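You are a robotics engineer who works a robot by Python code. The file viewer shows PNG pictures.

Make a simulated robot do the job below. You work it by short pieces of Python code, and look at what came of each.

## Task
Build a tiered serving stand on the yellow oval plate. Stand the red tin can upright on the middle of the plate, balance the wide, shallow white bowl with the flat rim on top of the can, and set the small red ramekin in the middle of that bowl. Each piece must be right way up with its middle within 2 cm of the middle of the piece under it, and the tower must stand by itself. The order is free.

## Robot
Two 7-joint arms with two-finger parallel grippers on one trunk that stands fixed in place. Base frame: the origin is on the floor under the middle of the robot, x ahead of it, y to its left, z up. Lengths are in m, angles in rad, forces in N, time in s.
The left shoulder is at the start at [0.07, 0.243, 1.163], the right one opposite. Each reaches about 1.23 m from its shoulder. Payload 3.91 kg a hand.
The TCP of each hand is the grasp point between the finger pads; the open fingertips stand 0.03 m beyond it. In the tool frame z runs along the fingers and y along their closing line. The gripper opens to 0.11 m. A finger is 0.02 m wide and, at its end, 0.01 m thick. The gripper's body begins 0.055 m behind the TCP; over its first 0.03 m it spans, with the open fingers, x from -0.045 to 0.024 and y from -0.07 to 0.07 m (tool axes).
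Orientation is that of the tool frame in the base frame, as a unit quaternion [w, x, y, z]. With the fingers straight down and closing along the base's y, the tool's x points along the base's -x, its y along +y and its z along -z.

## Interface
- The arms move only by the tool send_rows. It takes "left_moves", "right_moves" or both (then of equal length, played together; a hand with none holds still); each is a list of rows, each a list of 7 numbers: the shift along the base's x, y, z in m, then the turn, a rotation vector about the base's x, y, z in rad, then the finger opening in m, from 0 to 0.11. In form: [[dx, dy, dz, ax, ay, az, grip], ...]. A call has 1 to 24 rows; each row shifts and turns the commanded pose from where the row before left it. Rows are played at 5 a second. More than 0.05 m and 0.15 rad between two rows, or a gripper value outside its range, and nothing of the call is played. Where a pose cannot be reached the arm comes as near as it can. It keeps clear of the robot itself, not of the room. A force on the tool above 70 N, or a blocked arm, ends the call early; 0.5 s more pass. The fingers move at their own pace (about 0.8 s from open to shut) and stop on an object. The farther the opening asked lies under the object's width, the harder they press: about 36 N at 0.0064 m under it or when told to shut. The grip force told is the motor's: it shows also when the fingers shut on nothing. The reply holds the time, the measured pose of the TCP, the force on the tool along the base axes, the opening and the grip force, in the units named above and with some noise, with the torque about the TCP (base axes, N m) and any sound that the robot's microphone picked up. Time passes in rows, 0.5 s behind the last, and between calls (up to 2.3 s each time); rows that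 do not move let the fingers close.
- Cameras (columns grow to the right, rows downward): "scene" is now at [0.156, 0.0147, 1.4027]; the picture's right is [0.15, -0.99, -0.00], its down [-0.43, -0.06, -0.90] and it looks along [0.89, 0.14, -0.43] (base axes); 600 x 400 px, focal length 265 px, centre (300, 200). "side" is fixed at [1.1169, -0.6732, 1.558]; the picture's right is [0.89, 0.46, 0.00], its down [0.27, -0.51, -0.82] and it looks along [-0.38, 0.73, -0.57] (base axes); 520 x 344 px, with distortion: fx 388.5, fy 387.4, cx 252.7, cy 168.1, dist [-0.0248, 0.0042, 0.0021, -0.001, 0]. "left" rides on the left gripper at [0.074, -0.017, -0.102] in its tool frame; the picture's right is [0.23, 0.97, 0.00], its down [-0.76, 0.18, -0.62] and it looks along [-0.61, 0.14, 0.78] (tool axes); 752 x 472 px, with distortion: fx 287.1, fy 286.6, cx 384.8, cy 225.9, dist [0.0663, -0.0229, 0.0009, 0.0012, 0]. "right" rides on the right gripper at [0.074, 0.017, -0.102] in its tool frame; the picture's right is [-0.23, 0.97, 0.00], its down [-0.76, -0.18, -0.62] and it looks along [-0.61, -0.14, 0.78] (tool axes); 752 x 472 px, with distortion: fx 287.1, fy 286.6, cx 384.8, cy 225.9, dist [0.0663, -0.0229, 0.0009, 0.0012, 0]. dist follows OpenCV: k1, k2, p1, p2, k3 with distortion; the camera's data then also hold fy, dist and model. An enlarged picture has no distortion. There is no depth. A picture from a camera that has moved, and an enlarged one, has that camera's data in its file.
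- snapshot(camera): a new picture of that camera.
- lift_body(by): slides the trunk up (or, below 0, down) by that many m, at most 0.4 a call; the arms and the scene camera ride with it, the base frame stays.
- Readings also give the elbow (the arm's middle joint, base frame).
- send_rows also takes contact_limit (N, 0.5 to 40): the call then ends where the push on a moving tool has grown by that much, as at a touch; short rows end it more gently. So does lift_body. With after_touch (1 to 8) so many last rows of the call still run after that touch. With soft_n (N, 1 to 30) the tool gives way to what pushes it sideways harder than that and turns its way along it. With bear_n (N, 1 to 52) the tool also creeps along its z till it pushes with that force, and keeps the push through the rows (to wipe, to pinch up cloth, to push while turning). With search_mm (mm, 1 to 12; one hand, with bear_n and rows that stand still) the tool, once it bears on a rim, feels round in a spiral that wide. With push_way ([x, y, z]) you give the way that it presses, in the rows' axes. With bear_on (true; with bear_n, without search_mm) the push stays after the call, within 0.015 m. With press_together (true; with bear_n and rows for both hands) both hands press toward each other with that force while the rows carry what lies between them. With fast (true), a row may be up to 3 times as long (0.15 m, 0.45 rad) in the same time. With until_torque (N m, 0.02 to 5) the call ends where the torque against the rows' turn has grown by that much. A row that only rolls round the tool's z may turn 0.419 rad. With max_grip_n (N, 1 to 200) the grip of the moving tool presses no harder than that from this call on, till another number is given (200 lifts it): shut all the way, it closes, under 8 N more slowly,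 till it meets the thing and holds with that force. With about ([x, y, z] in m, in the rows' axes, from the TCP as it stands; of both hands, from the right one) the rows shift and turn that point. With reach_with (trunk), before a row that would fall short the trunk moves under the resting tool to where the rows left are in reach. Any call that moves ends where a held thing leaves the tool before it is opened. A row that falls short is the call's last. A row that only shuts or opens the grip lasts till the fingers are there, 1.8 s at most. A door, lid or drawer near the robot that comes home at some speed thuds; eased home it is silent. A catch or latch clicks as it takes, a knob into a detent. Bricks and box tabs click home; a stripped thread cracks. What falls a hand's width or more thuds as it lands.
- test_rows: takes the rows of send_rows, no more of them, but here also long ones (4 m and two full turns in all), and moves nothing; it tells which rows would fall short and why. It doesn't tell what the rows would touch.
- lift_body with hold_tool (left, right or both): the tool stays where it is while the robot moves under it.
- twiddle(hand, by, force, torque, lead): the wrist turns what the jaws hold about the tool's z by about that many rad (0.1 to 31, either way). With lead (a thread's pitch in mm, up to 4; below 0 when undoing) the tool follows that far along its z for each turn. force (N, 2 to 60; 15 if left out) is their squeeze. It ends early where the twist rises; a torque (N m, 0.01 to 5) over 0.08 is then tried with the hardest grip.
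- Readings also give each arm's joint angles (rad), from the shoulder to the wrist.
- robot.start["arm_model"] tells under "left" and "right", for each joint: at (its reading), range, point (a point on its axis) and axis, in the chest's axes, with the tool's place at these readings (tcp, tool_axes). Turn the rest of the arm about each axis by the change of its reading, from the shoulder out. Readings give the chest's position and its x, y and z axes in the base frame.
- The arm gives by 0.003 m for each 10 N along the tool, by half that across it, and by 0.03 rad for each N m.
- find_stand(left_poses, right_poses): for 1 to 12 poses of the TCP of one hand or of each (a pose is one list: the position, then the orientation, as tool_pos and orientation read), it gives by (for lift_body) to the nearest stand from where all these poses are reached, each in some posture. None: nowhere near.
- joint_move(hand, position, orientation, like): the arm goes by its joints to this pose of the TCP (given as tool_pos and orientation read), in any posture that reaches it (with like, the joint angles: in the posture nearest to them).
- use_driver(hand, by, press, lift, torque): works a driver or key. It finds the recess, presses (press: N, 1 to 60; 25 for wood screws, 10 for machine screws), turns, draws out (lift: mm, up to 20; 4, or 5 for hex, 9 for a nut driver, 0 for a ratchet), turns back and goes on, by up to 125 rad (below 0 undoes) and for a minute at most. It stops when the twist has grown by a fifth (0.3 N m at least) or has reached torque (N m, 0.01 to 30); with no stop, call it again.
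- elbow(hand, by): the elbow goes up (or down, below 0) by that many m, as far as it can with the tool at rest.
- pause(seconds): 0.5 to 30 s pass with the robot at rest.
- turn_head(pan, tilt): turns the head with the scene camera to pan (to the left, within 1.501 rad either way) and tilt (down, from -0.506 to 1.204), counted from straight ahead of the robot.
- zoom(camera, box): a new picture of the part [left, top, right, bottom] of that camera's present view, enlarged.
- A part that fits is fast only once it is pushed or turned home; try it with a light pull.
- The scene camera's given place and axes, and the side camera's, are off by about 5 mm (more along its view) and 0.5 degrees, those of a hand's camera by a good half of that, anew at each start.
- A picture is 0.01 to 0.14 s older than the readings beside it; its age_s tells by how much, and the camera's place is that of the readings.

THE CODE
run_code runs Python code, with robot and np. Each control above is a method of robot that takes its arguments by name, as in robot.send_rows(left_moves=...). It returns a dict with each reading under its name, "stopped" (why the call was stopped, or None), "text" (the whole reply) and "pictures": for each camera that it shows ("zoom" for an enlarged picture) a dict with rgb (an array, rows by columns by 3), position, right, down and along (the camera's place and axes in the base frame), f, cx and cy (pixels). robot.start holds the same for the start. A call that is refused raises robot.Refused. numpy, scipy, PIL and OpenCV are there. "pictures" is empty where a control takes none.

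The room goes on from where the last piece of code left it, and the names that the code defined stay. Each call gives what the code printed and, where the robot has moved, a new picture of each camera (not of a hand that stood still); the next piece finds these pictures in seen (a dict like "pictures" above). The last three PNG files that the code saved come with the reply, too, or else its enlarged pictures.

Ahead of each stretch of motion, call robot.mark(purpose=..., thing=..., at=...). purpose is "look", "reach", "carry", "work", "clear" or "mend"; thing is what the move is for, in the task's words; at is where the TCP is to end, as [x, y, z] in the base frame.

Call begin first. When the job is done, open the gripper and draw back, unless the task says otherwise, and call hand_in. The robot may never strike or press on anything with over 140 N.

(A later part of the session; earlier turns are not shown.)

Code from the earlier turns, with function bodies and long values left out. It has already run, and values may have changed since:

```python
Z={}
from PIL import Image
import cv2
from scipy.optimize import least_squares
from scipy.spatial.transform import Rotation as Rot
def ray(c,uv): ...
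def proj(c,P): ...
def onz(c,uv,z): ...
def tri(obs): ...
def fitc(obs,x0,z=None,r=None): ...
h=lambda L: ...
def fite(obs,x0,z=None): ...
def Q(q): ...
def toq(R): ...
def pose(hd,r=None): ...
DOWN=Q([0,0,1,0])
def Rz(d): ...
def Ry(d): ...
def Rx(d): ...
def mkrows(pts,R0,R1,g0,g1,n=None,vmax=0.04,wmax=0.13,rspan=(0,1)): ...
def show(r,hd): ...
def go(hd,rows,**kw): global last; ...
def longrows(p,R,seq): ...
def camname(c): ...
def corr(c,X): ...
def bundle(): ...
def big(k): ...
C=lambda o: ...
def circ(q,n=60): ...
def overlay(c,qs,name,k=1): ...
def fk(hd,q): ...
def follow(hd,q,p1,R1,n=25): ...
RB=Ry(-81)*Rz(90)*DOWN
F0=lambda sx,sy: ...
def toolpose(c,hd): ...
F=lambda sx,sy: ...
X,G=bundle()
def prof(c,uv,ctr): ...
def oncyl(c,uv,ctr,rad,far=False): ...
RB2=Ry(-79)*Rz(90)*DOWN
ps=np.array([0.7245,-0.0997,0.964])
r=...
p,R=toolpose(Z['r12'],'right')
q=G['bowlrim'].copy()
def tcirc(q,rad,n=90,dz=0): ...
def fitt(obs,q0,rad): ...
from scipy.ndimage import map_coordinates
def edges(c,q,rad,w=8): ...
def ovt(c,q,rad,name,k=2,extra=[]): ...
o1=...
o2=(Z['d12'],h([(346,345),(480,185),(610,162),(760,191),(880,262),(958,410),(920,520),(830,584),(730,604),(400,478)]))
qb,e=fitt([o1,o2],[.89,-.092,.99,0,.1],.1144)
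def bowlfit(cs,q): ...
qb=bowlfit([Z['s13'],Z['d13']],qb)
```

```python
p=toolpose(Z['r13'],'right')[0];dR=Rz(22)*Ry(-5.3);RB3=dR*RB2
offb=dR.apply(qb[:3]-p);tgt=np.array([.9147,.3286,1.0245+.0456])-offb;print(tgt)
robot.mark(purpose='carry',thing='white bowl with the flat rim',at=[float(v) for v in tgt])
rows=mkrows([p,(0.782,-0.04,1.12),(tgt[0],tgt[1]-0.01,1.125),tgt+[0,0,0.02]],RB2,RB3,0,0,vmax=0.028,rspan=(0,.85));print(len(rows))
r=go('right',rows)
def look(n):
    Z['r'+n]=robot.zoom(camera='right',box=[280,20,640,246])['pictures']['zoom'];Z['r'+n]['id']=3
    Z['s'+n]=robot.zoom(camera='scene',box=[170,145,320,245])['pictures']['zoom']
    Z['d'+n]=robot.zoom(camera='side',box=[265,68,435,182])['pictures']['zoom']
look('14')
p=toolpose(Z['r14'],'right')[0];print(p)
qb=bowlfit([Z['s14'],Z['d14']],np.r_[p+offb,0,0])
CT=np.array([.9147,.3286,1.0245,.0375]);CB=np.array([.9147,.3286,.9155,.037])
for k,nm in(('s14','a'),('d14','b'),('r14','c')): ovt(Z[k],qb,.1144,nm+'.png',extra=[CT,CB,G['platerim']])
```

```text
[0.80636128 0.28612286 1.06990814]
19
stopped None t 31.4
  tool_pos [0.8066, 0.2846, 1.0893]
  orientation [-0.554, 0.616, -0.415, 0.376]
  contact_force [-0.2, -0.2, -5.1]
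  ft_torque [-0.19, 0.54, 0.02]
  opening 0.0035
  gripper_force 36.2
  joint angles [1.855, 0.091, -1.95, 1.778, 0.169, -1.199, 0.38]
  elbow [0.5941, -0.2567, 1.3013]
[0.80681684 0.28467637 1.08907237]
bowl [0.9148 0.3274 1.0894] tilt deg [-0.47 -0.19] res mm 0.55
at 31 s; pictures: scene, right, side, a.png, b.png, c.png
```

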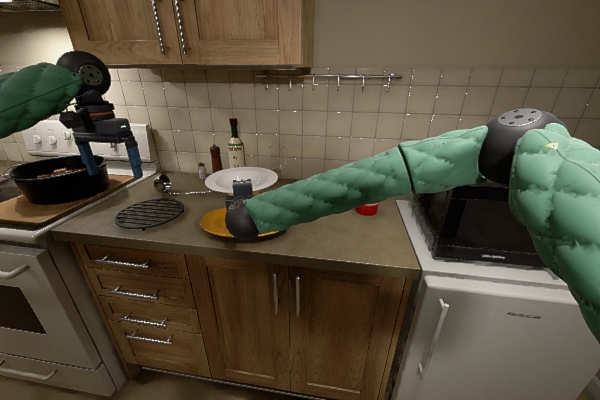

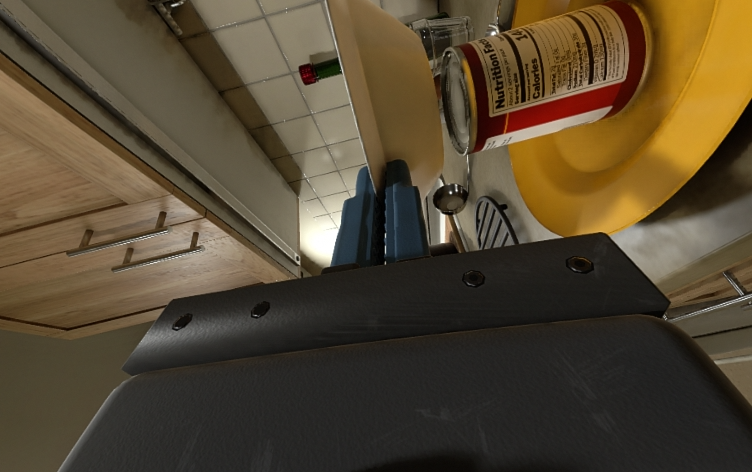

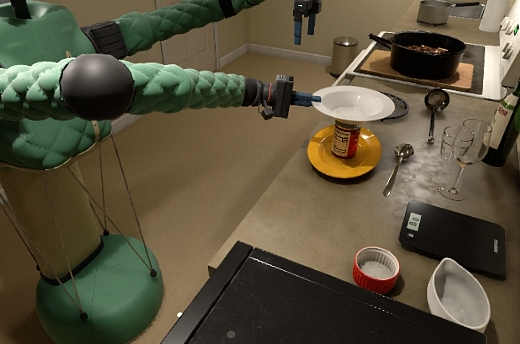

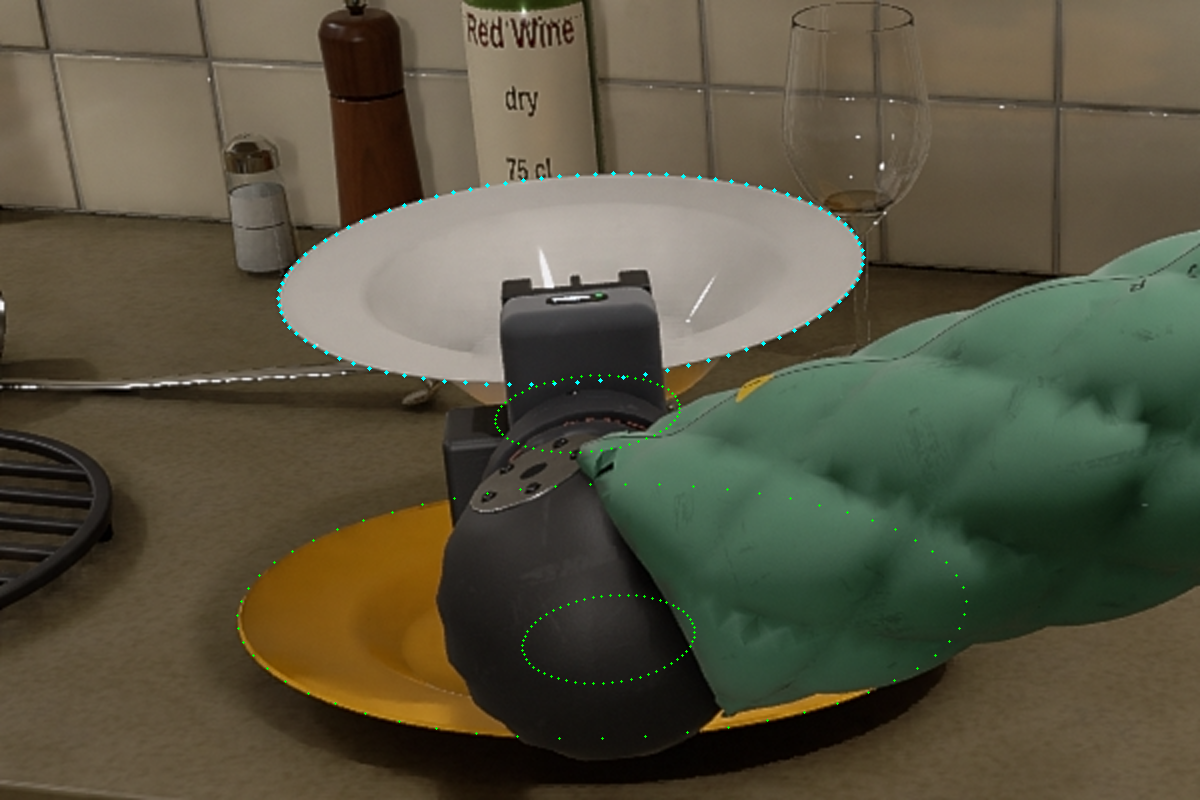

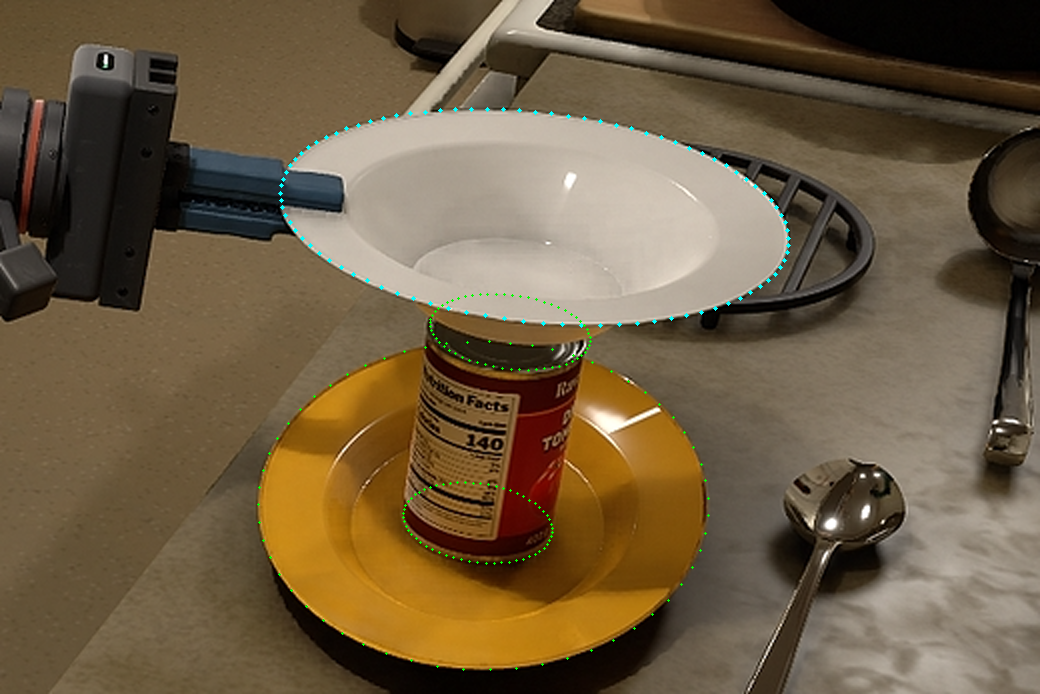

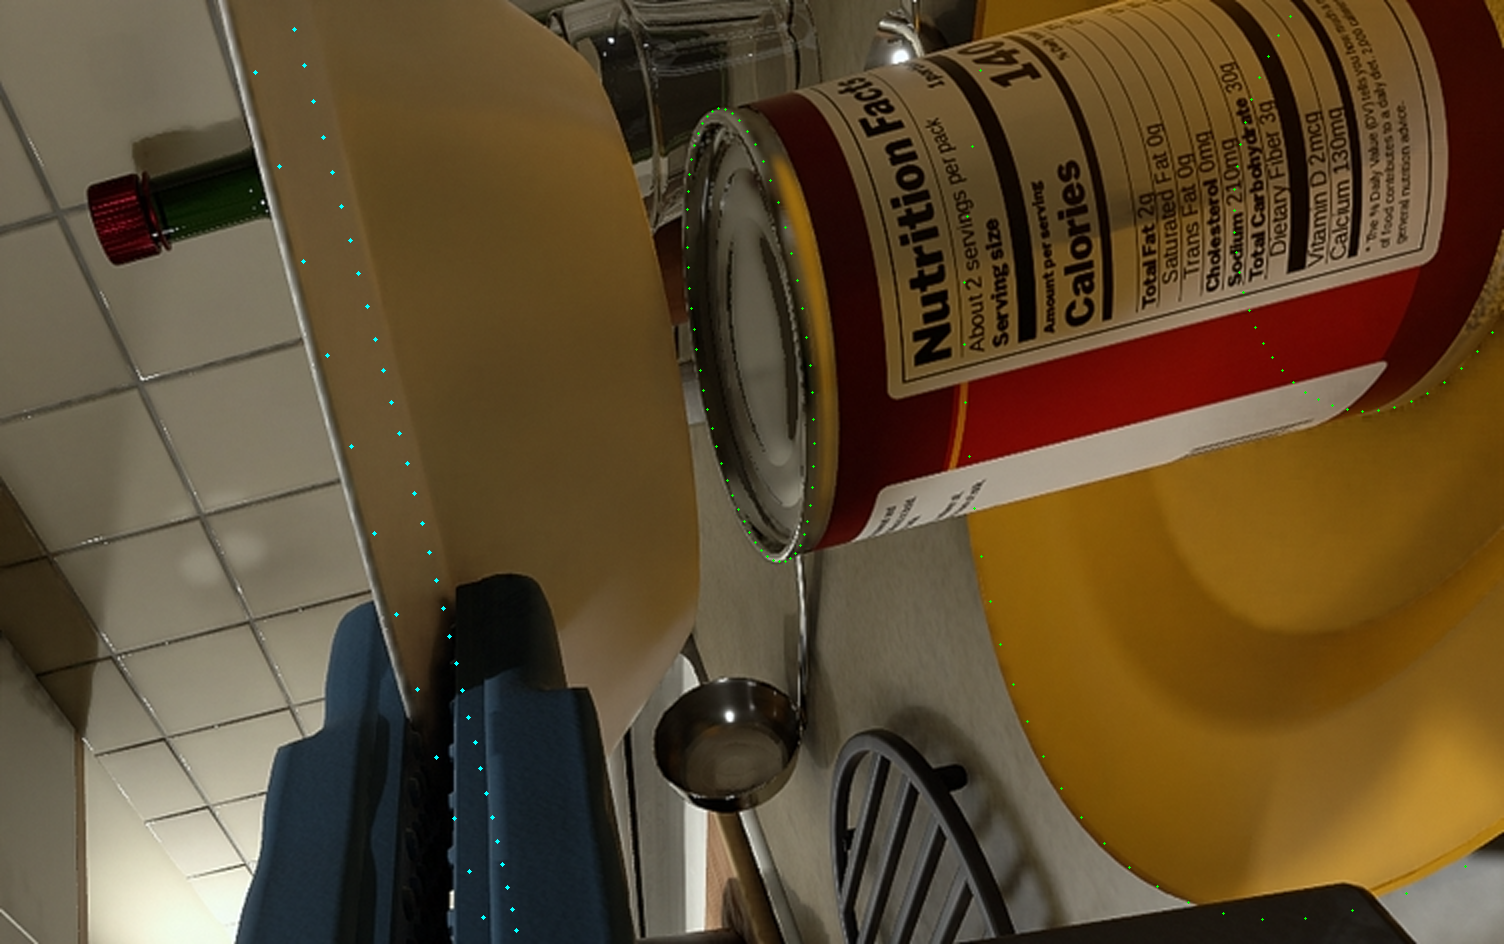

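```python
r=go('right',[[-0.0002,0.0004,-0.004,0,0,0,0]]*3+[[0,0,-0.003,0,0,0,0]]+[[0,0,-0.002,0,0,0,0]]*2+[[0,0,-0.0015,0,0,0,0]]*2,contact_limit=3)
look('15');p=toolpose(Z['r15'],'right')[0];print(p)
qb=bowlfit([Z['s15'],Z['d15']],np.r_[p+offb,0,0])
for k,nm in(('d15','b'),('r15','c')): ovt(Z[k],qb,.1144,nm+'.png',extra=[CT,CB,G['platerim']])
```

```text
stopped stopped in row 8 (right hand): the force on the tool changed by as much as was asked; the commanded pose now lies on the row's line, as far along as the tool got t 33.6
  tool_pos [0.8068, 0.2857, 1.0685]
  orientation [-0.557, 0.613, -0.415, 0.376]
  contact_force [0.8, -0.3, -3.0]
  ft_torque [-0.12, 0.4, 0.01]
  opening 0.0035
  gripper_force 35.4
  joint angles [1.834, 0.08, -1.969, 1.773, 0.136, -1.21, 0.408]
  elbow [0.5987, -0.2521, 1.2901]
[0.80473565 0.28726414 1.06954482]
bowl [0.9138 0.3288 1.0699] tilt deg [ 0.05 -0.47] res mm 0.67
at 34 s; pictures: scene, right, side, b.png, c.png
```

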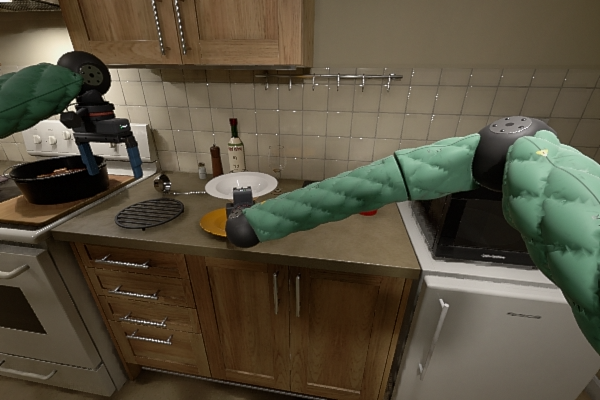

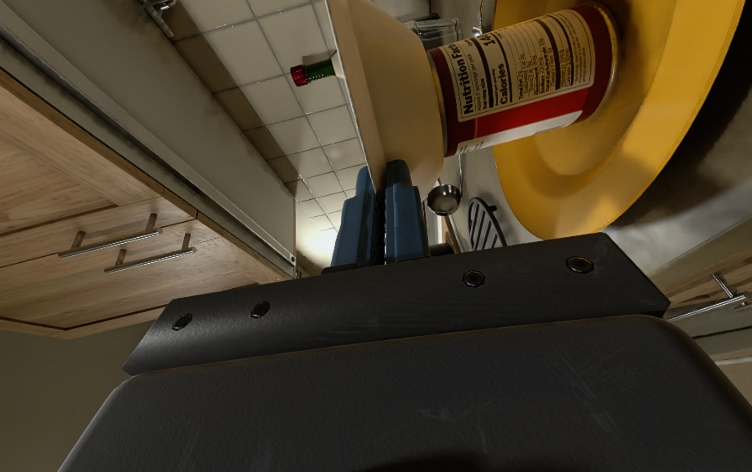

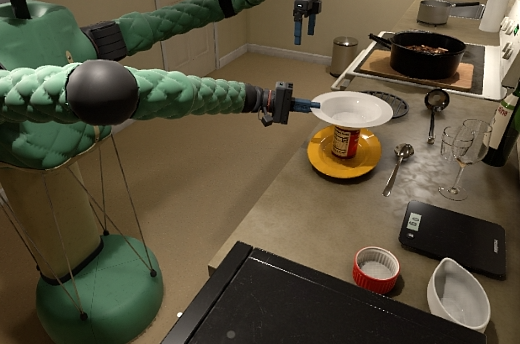

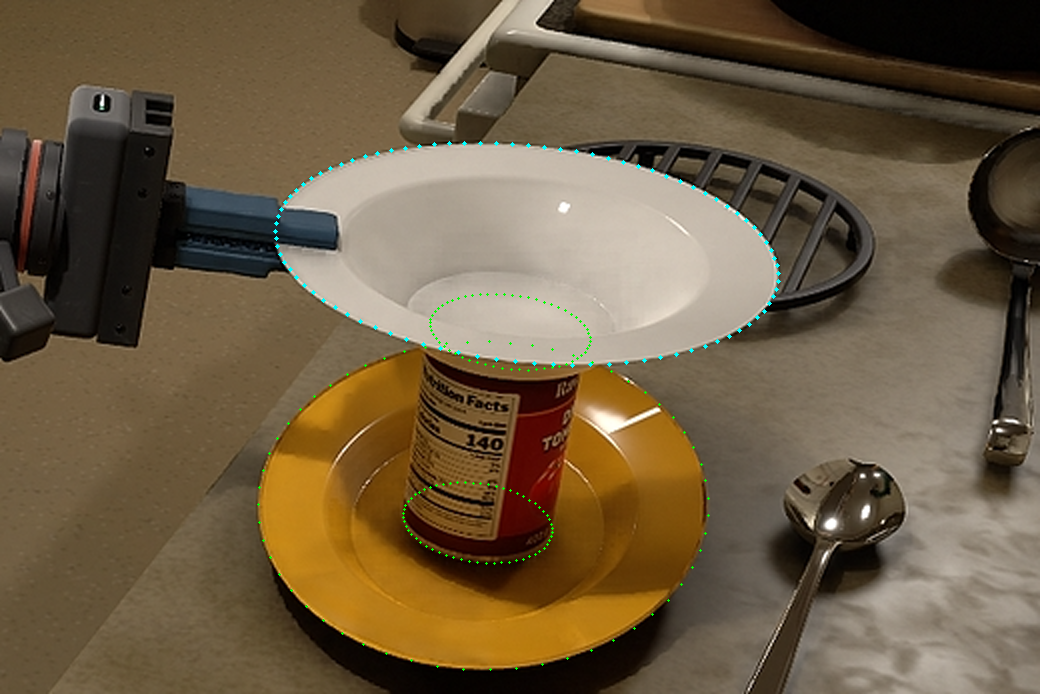

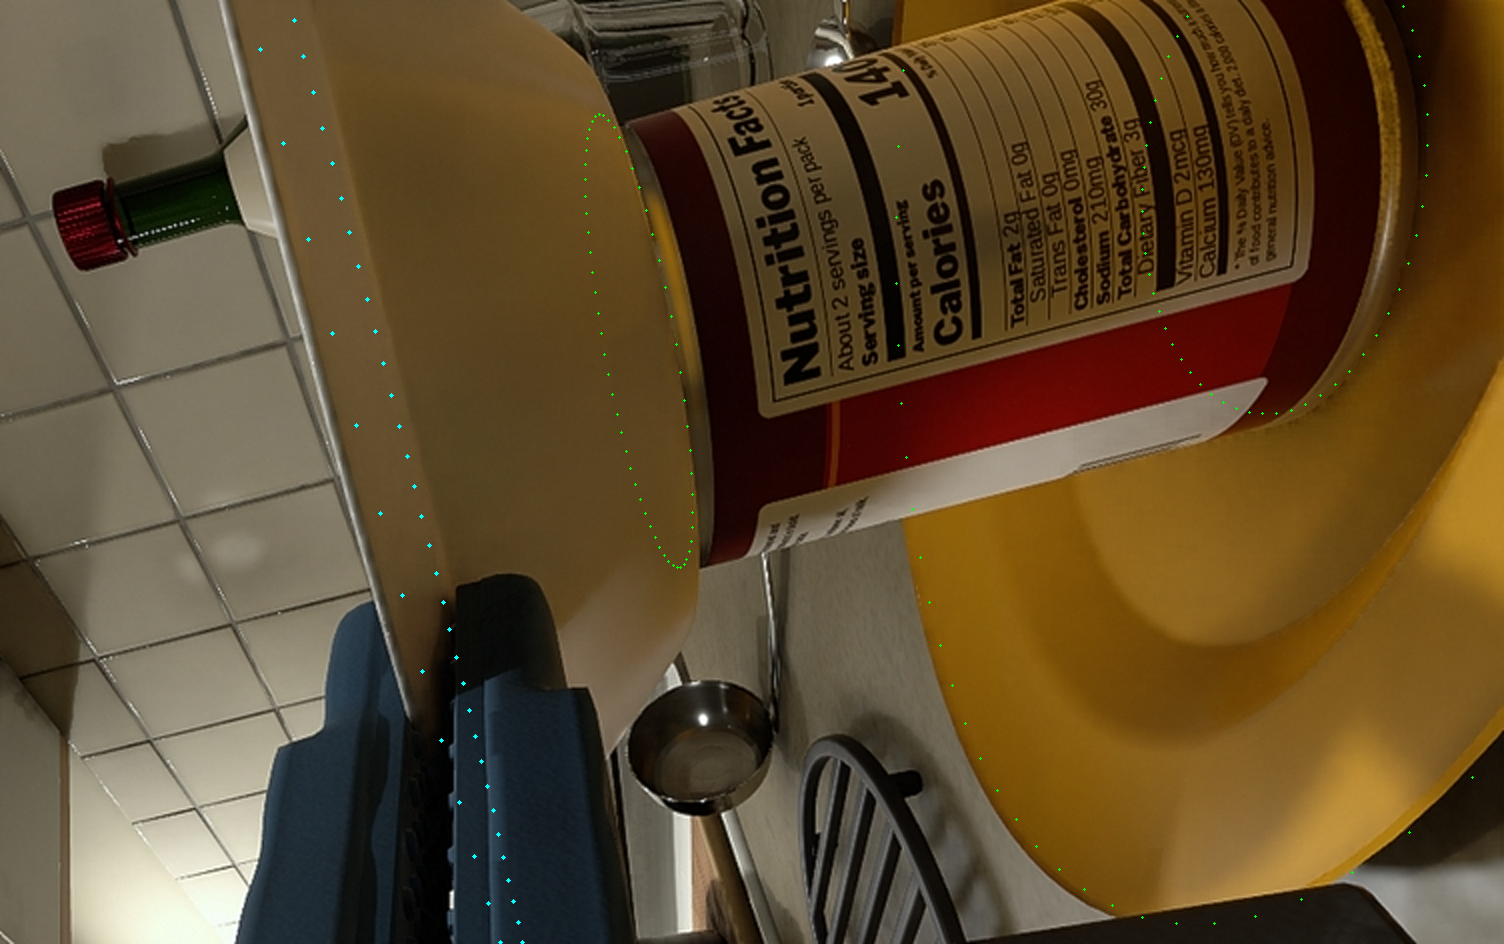

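```python
robot.mark(purpose='clear',thing='white bowl with the flat rim',at=[0.755,0.265,1.075])
r=go('right',[[0,0,0,0,0,0,0.034]])
look('16');p=toolpose(Z['r16'],'right')[0];print(p)
qb=bowlfit([Z['s16'],Z['d16']],qb)
ovt(Z['d16'],qb,.1144,'b.png',extra=[CT,CB,G['platerim']])
Z['d17']=robot.zoom(camera='side',box=[331,240,421,300])['pictures']['zoom'];overlay(Z['d17'],[G['ramtop']],'a.png')
```

```text
stopped None t 34.9
  tool_pos [0.807, 0.2848, 1.0694]
  orientation [-0.555, 0.616, -0.415, 0.374]
  contact_force [-0.4, 0.1, 0.3]
  ft_torque [-0.01, 0.03, -0.02]
  opening 0.0344
  gripper_force 0.1
  joint angles [1.836, 0.082, -1.967, 1.773, 0.145, -1.206, 0.403]
  elbow [0.5965, -0.2539, 1.2884]
[0.80686914 0.28621177 1.06964752]
bowl [0.914  0.3287 1.0697] tilt deg [ 0.13 -0.14] res mm 0.59
at 35 s; pictures: scene, right, side, b.png, a.png
```

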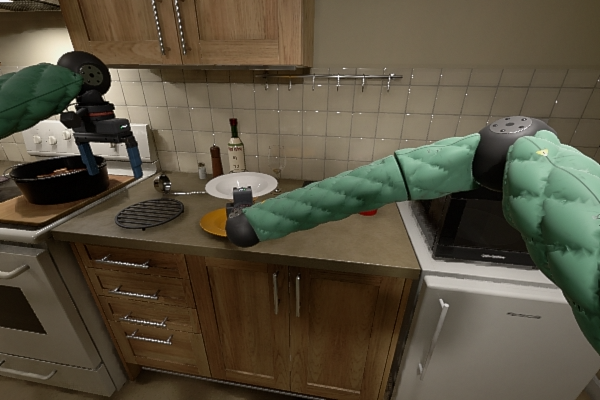

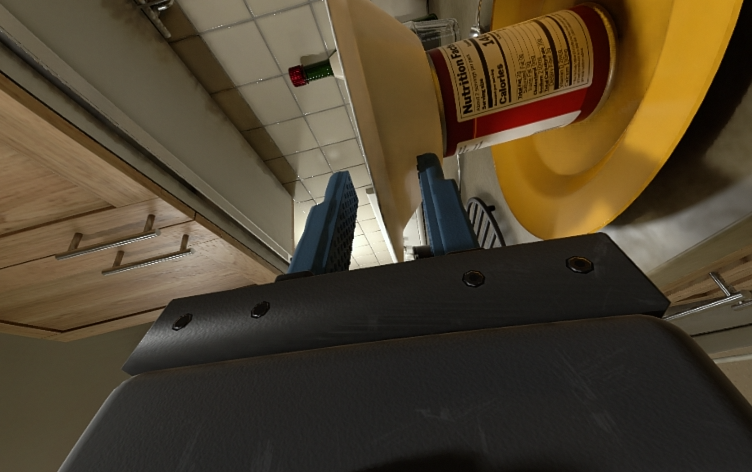

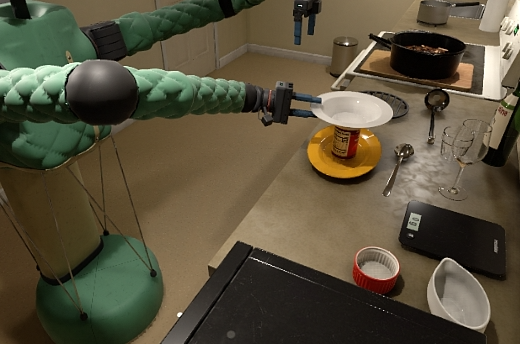

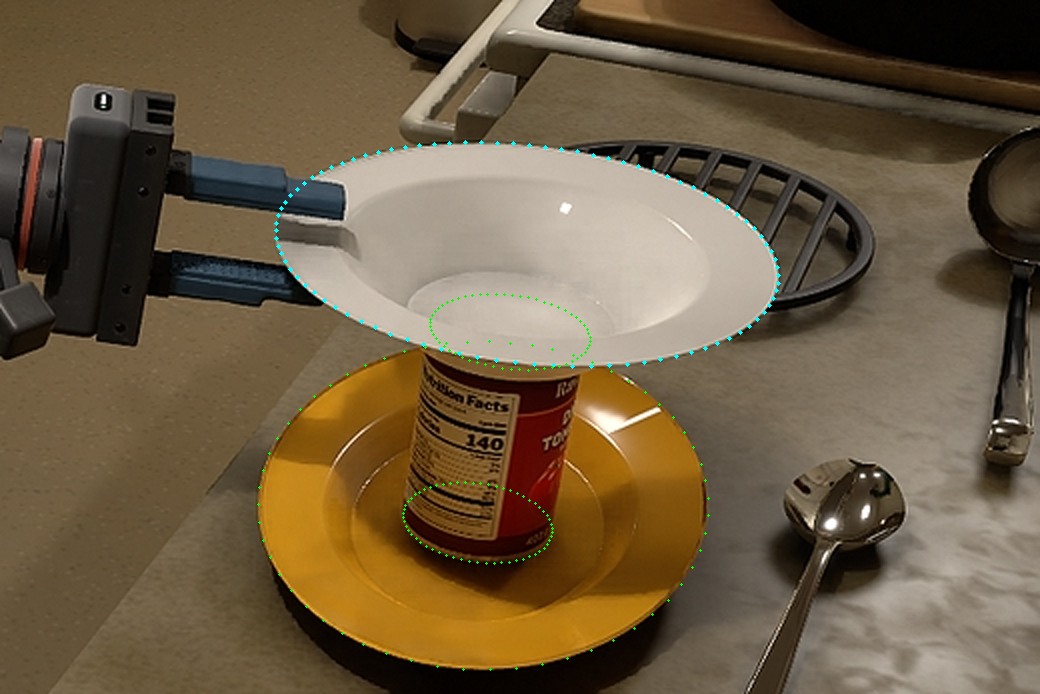

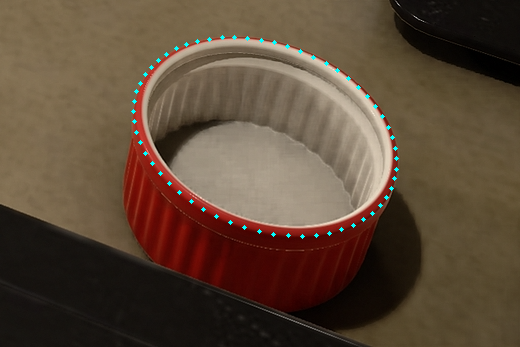

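```python
RR=Ry(-20)*DOWN;tz=RR.apply([0,0,1])
p1=p-0.06*RB3.apply([0,0,1])+[0.003,-0.008,0]
rows1=mkrows([p,p-0.035*RB3.apply([0,0,1]),p1],RB3,RB3,.034,.034,n=4)
pgr=np.array([1.1024,-0.0945,0.950])-0.014*tz;pre=pgr-0.055*tz
rows2=mkrows([p1,(0.76,0.10,1.10),(1.04,-0.0945,1.12),pre],RB3,RR,.034,.11,rspan=(0,.9));print(len(rows2),pgr,pre)
P=p1+np.cumsum(np.array(rows2)[:,:3],0);print('min dist to tower axis',np.linalg.norm(P[:,:2]-qb[:2],axis=1).min())
t=robot.test_rows(right_moves=longrows(p,RB3,[(p1,RB3,.034)])+rows2+longrows(pre,RR,[(pgr,RR,.11)]))['text'];print(t)
if t.startswith('every'):
    r=go('right',rows1)
    robot.mark(purpose='reach',thing='small red ramekin',at=[float(v) for v in pgr])
    r=go('right',rows2)
    Z['r18']=robot.zoom(camera='right',box=[230,70,560,280])['pictures']['zoom'];Z['r18']['id']=3
    Z['d18']=robot.zoom(camera='side',box=[310,205,460,305])['pictures']['zoom']
    overlay(Z['r18'],[G['ramtop']],'a.png',2);overlay(Z['d18'],[G['ramtop']],'b.png',2)
```

```text
22 [ 1.09761172 -0.0945      0.9631557 ] [ 1.07880061 -0.0945      1.01483879]
min dist to tower axis 0.1778512336992489
every row is in reach
stopped None t 36.1
  tool_pos [0.7541, 0.2562, 1.0757]
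  orientation [-0.555, 0.616, -0.415, 0.374]
  contact_force [-0.5, -0.2, 0.1]
  ft_torque [0.0, 0.01, 0.01]
  opening 0.0344
  gripper_force 0.1
  joint angles [1.857, 0.134, -1.96, 1.927, 0.147, -1.3, 0.408]
  elbow [0.5937, -0.2802, 1.298]
stopped None t 40.9
  tool_pos [1.0783, -0.0976, 1.0155]
  orientation [0.171, 0.0, 0.985, 0.002]
  contact_force [0.7, -0.5, -0.4]
  ft_torque [-0.01, 0.04, -0.01]
  opening 0.1091
  gripper_force 0.0
  joint angles [1.548, 0.337, -1.422, 1.026, 1.26, -1.396, 0.689]
  elbow [0.5934, -0.3874, 1.1556]
at 41 s; pictures: scene, right, side, a.png, b.png
```

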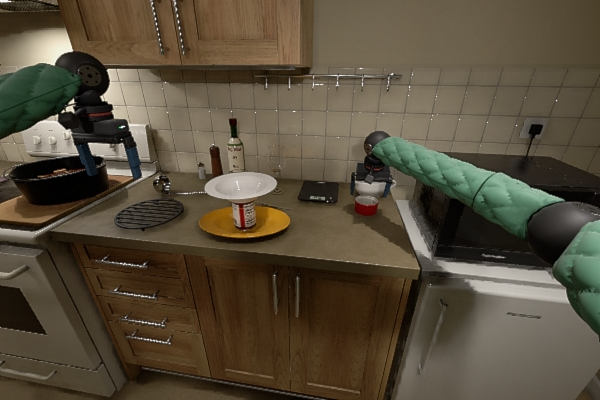

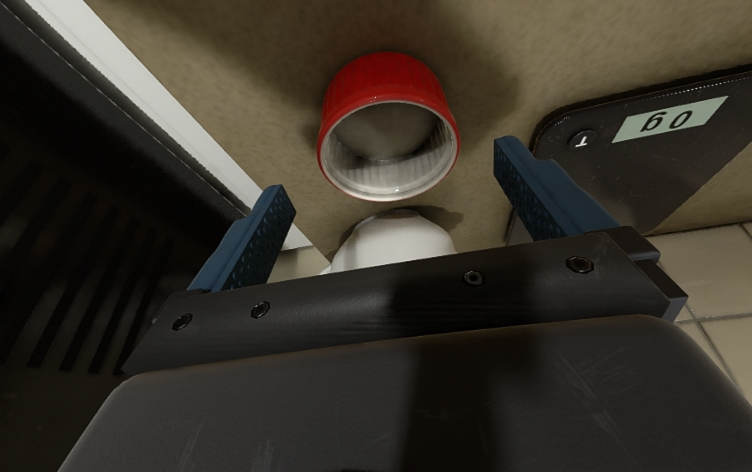

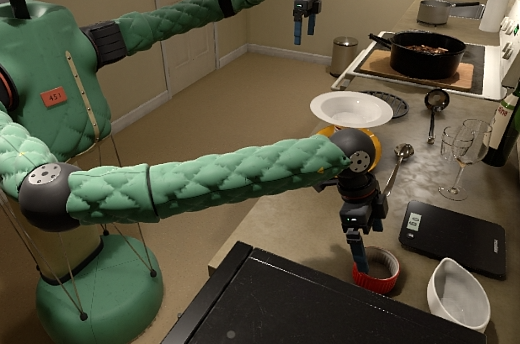

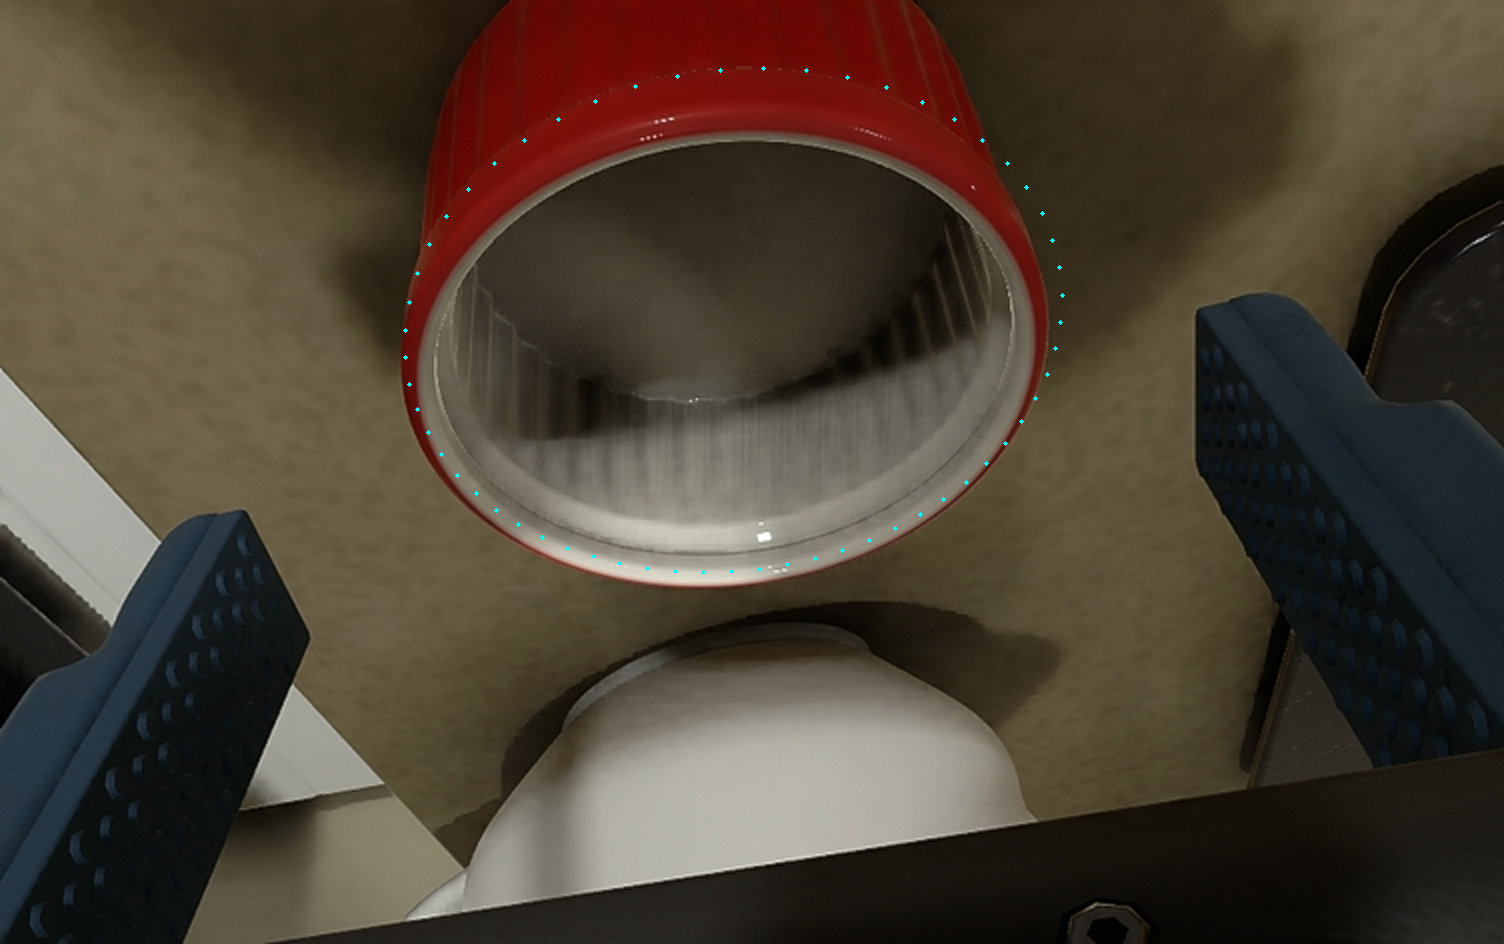

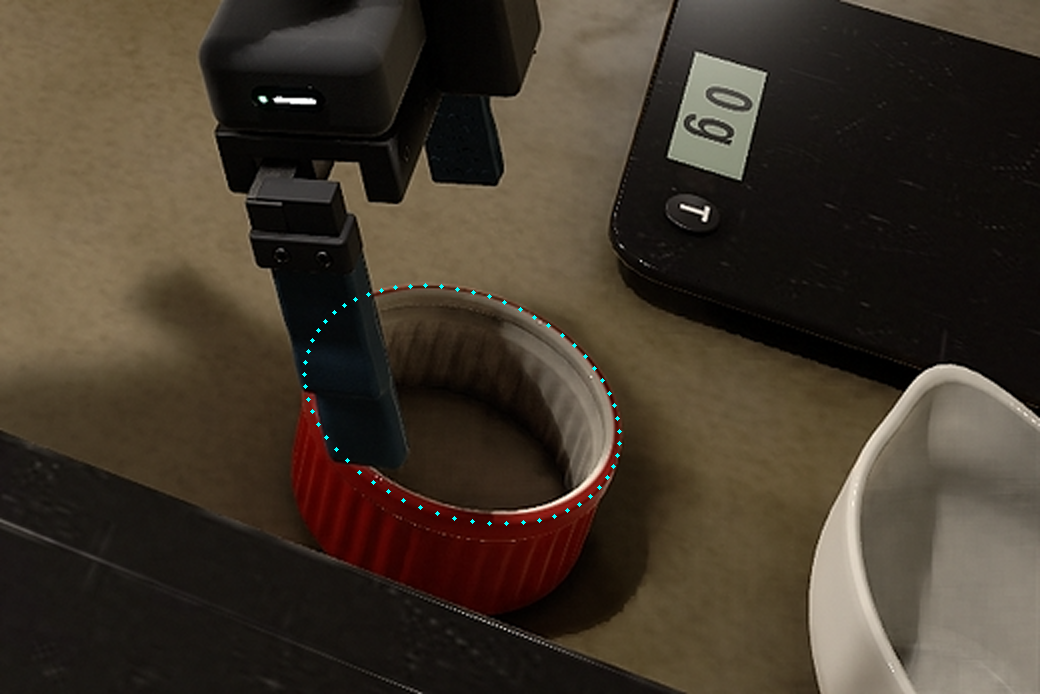

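```python
o=(Z['r18'],h([(403,375),(425,280),(490,195),(600,127),(740,103),(880,125),(990,200),(1047,320),(1020,425),(940,512),(830,571),(710,589),(580,570),(480,517),(425,452)]))
fr=fitc([C(o)],[1.1,-.095,.955,.044],z=.9556);print(fr,fitc([C(o)],[1.1,-.095,.955,.044],r=.0442))
p=toolpose(Z['r18'],'right')[0];print(p)
RC=0.65*fr[0][:2]+0.35*G['ramtop'][:2];pgr=np.r_[RC,0.950]-0.014*tz;print(RC,pgr)
ps=(p+pose('right')[0]+pre)/3
r=go('right',mkrows([ps,pgr-0.025*tz,pgr],RR,RR,.11,.11,n=5))
Z['r19']=robot.zoom(camera='right',box=[230,70,560,280])['pictures']['zoom'];Z['r19']['id']=3
Z['d19']=robot.zoom(camera='side',box=[310,205,460,305])['pictures']['zoom']
print(toolpose(Z['r19'],'right')[0])
overlay(Z['r19'],[np.r_[RC,.9556,.044]],'a.png',1);overlay(Z['d19'],[G['ramtop']],'b.png',2)
```

```text
(array([ 1.1064, -0.0965,  0.9556,  0.0446]), 0.00031) (array([ 1.1051, -0.0963,  0.9569,  0.0442]), 0.0003)
[ 1.07839192 -0.09748186  1.01632668]
[ 1.10499143 -0.09579761] [ 1.10020315 -0.09579761  0.9631557 ]
stopped None t 42.3
  tool_pos [1.0999, -0.0957, 0.9624]
  orientation [0.171, 0.0, 0.985, 0.002]
  contact_force [-0.3, 0.2, 0.7]
  ft_torque [0.01, -0.02, 0.05]
  opening 0.1091
  gripper_force 0.2
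  joint angles [1.508, 0.293, -1.445, 0.927, 1.253, -1.328, 0.648]
  elbow [0.5982, -0.3634, 1.1331]
[ 1.10073115 -0.09601846  0.96306991]
at 42 s; pictures: scene, right, side, a.png, b.png
```

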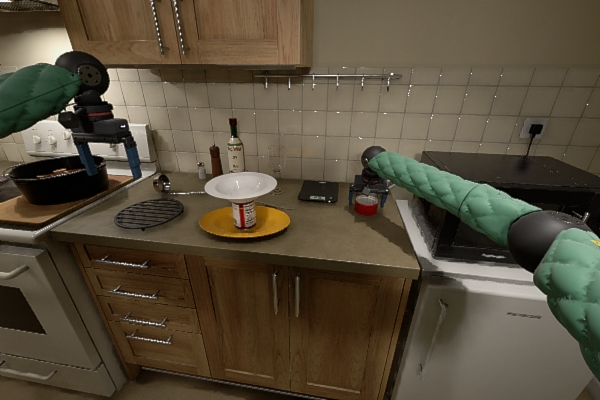

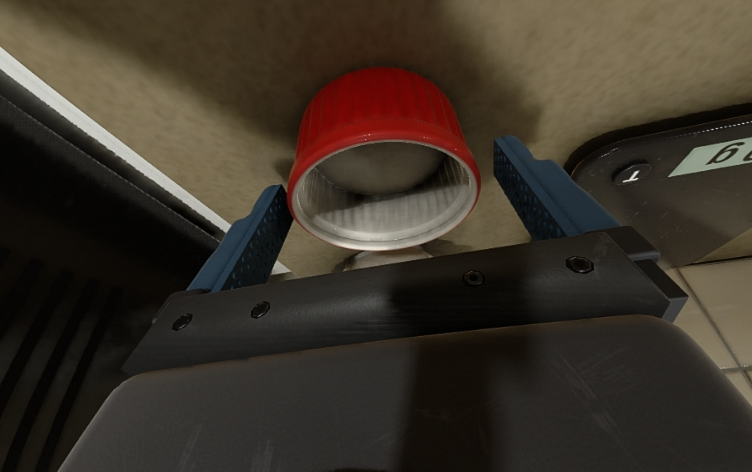

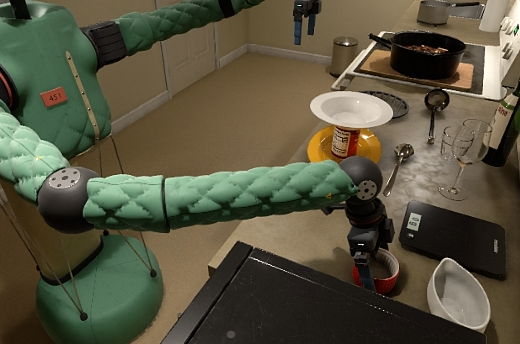

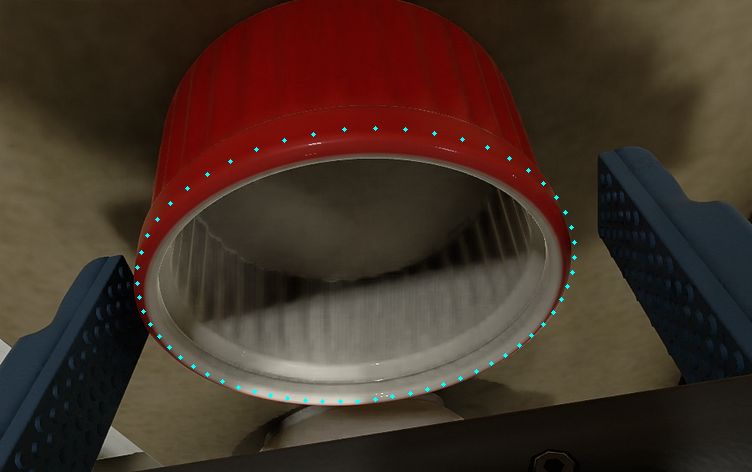

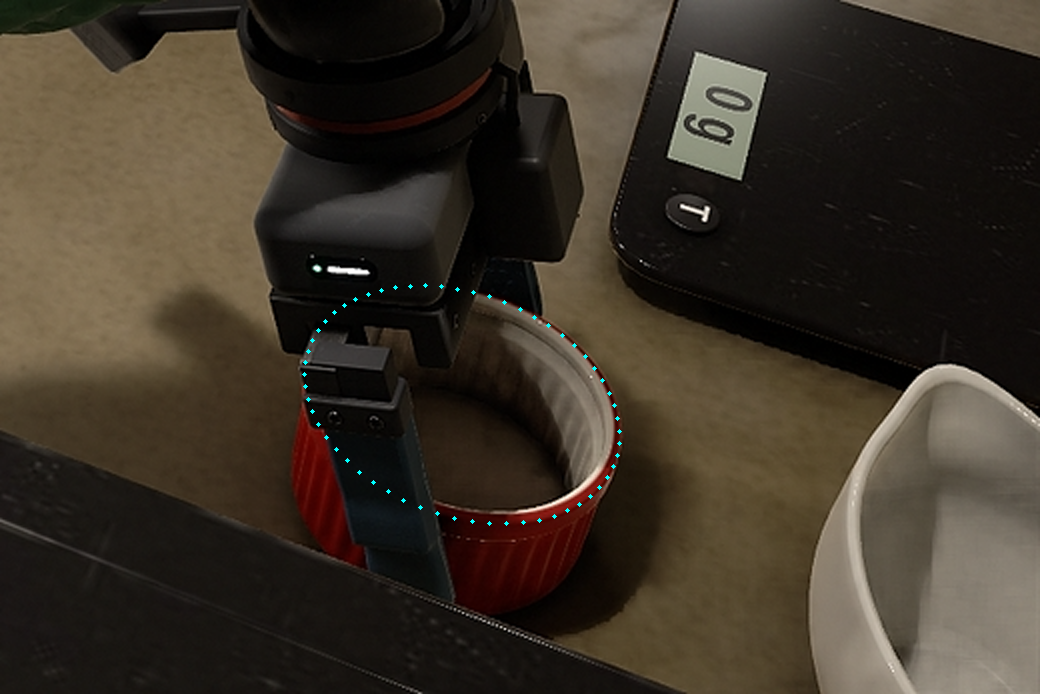

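```python
r=go('right',[[0,0,0,0,0,0,0.078]])
if 0.082<r['right_opening']<0.093 and r['right_gripper_force']>15:
    p=(pose('right')[0]+pgr)/2;hr=p[2]-0.9099;RR2=Rz(20)*RR
    offr=Rz(20).apply(np.r_[RC+[0.0008,0],0]-np.r_[p[:2],0])
    tg=np.r_[qb[:2],1.0311+hr]-offr;print(tg)
    rows=mkrows([p,(1.09,-0.09,1.08),(0.97,0.13,1.175),(tg[0],tg[1],1.175),tg+[0,0,0.02]],RR,RR2,.078,.078,vmax=0.032,rspan=(.1,.85))
    P=p+np.cumsum(np.array(rows)[:,:3],0)
    d=np.linalg.norm(P[:,:2]-tg[:2],axis=1);surf=np.interp(d+0.043,[.049,.083,.114],[1.031,1.066,1.07]);clr=(P[:,2]-hr-surf)[d<0.2];print(len(rows),np.round(clr,3))
    if clr.min()>0.018:
        robot.mark(purpose='carry',thing='small red ramekin',at=[float(v) for v in tg])
        r=go('right',rows)
        look('20');p=toolpose(Z['r20'],'right')[0];print(p)
        qb2=bowlfit([Z['s20'],Z['d20']],qb)
        RT=np.r_[qb[:2],p[2]-hr+0.0457,.0444]
        for k,nm in(('s20','a'),('d20','b')): ovt(Z[k],qb,.1144,nm+'.png',extra=[RT,CB])
```

```text
stopped None t 43.1
  tool_pos [1.1011, -0.0966, 0.9622]
  orientation [0.171, -0.001, 0.985, 0.003]
  contact_force [0.4, -1.5, 0.3]
  ft_torque [-0.01, 0.01, 0.03]
  opening 0.0879
  gripper_force 34.9
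  joint angles [1.508, 0.291, -1.445, 0.923, 1.253, -1.328, 0.646]
  elbow [0.5982, -0.3634, 1.1331]
[0.90934788 0.32660497 1.08387785]
23 [0.045 0.05  0.052 0.052 0.05  0.051 0.054 0.04  0.027 0.02 ]
stopped None t 48.1
  tool_pos [0.9085, 0.3276, 1.1036]
  orientation [0.168, -0.172, 0.97, 0.031]
  contact_force [0.4, -0.8, -2.5]
  ft_torque [-0.01, 0.02, 0.0]
  opening 0.0879
  gripper_force 34.7
  joint angles [1.662, -0.129, -1.424, 1.009, 1.328, -1.478, 0.787]
  elbow [0.5995, -0.1376, 1.2123]
[0.90901408 0.32770459 1.10454234]
bowl [0.9139 0.3287 1.0697] tilt deg [ 0.2  -0.44] res mm 0.38
at 48 s; pictures: scene, right, side, a.png, b.png
```

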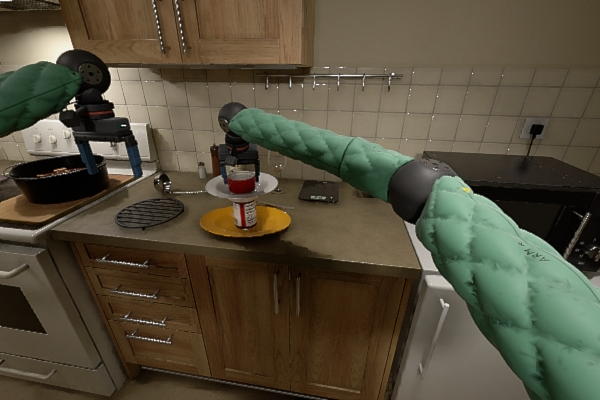

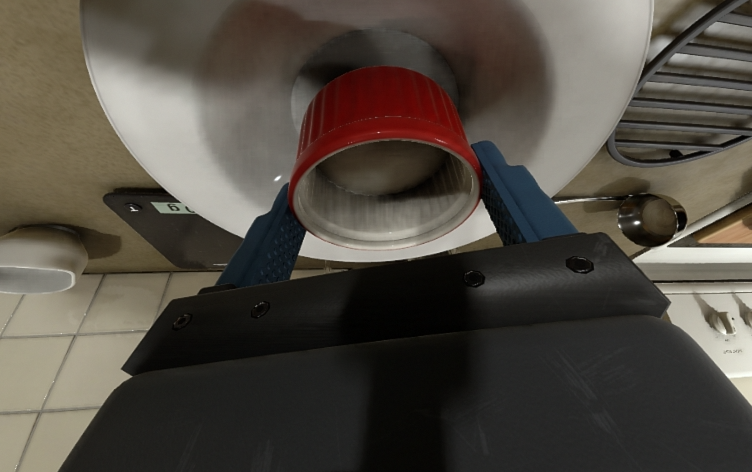

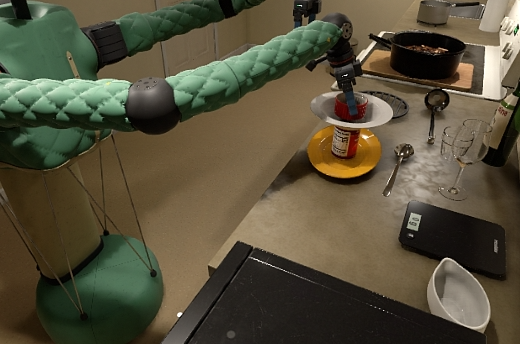

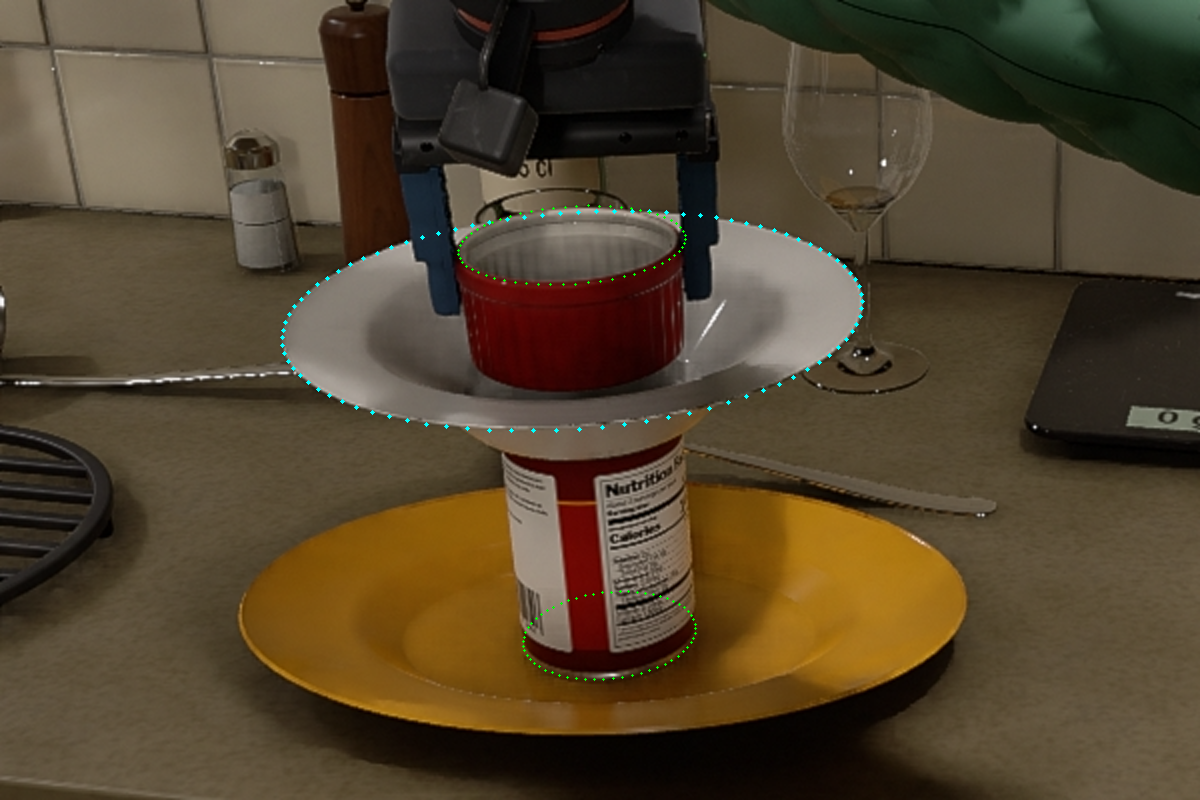

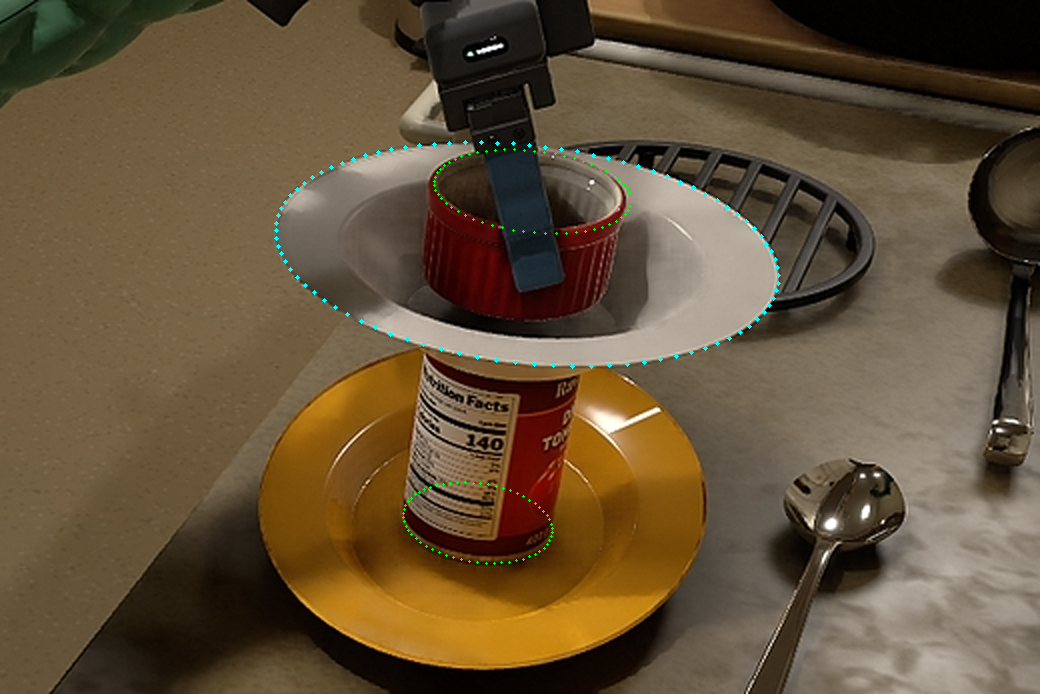

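```python
g=.078
r=go('right',[[0.0005,0,-0.004,0,0,0,g]]*3+[[0,0,-0.003,0,0,0,g]]+[[0,0,-0.002,0,0,0,g]]*2+[[0,0,-0.0015,0,0,0,g]]*5,contact_limit=3)
look('21');p=toolpose(Z['r21'],'right')[0];print(p)
qb2=bowlfit([Z['s21'],Z['d21']],qb)
RT=np.r_[qb[:2],p[2]-hr+0.0457,.0444]
for k,nm in(('s21','a'),('d21','b')): ovt(Z[k],qb,.1144,nm+'.png',extra=[RT,CB])
```

```text
stopped stopped in row 10 (right hand): the force on the tool changed by as much as was asked; the commanded pose now lies on the row's line, as far along as the tool got t 50.6
  tool_pos [0.9091, 0.3274, 1.0828]
  orientation [0.168, -0.172, 0.97, 0.031]
  contact_force [-0.6, 0.6, -0.5]
  ft_torque [0.04, 0.01, -0.01]
  opening 0.0879
  gripper_force 34.5
  joint angles [1.639, -0.127, -1.431, 1.016, 1.311, -1.463, 0.792]
  elbow [0.6008, -0.1393, 1.2019]
[0.91112355 0.32813864 1.08335148]
bowl [0.9139 0.3287 1.0697] tilt deg [ 0.19 -0.21] res mm 0.39
at 51 s; pictures: scene, right, side, a.png, b.png
```

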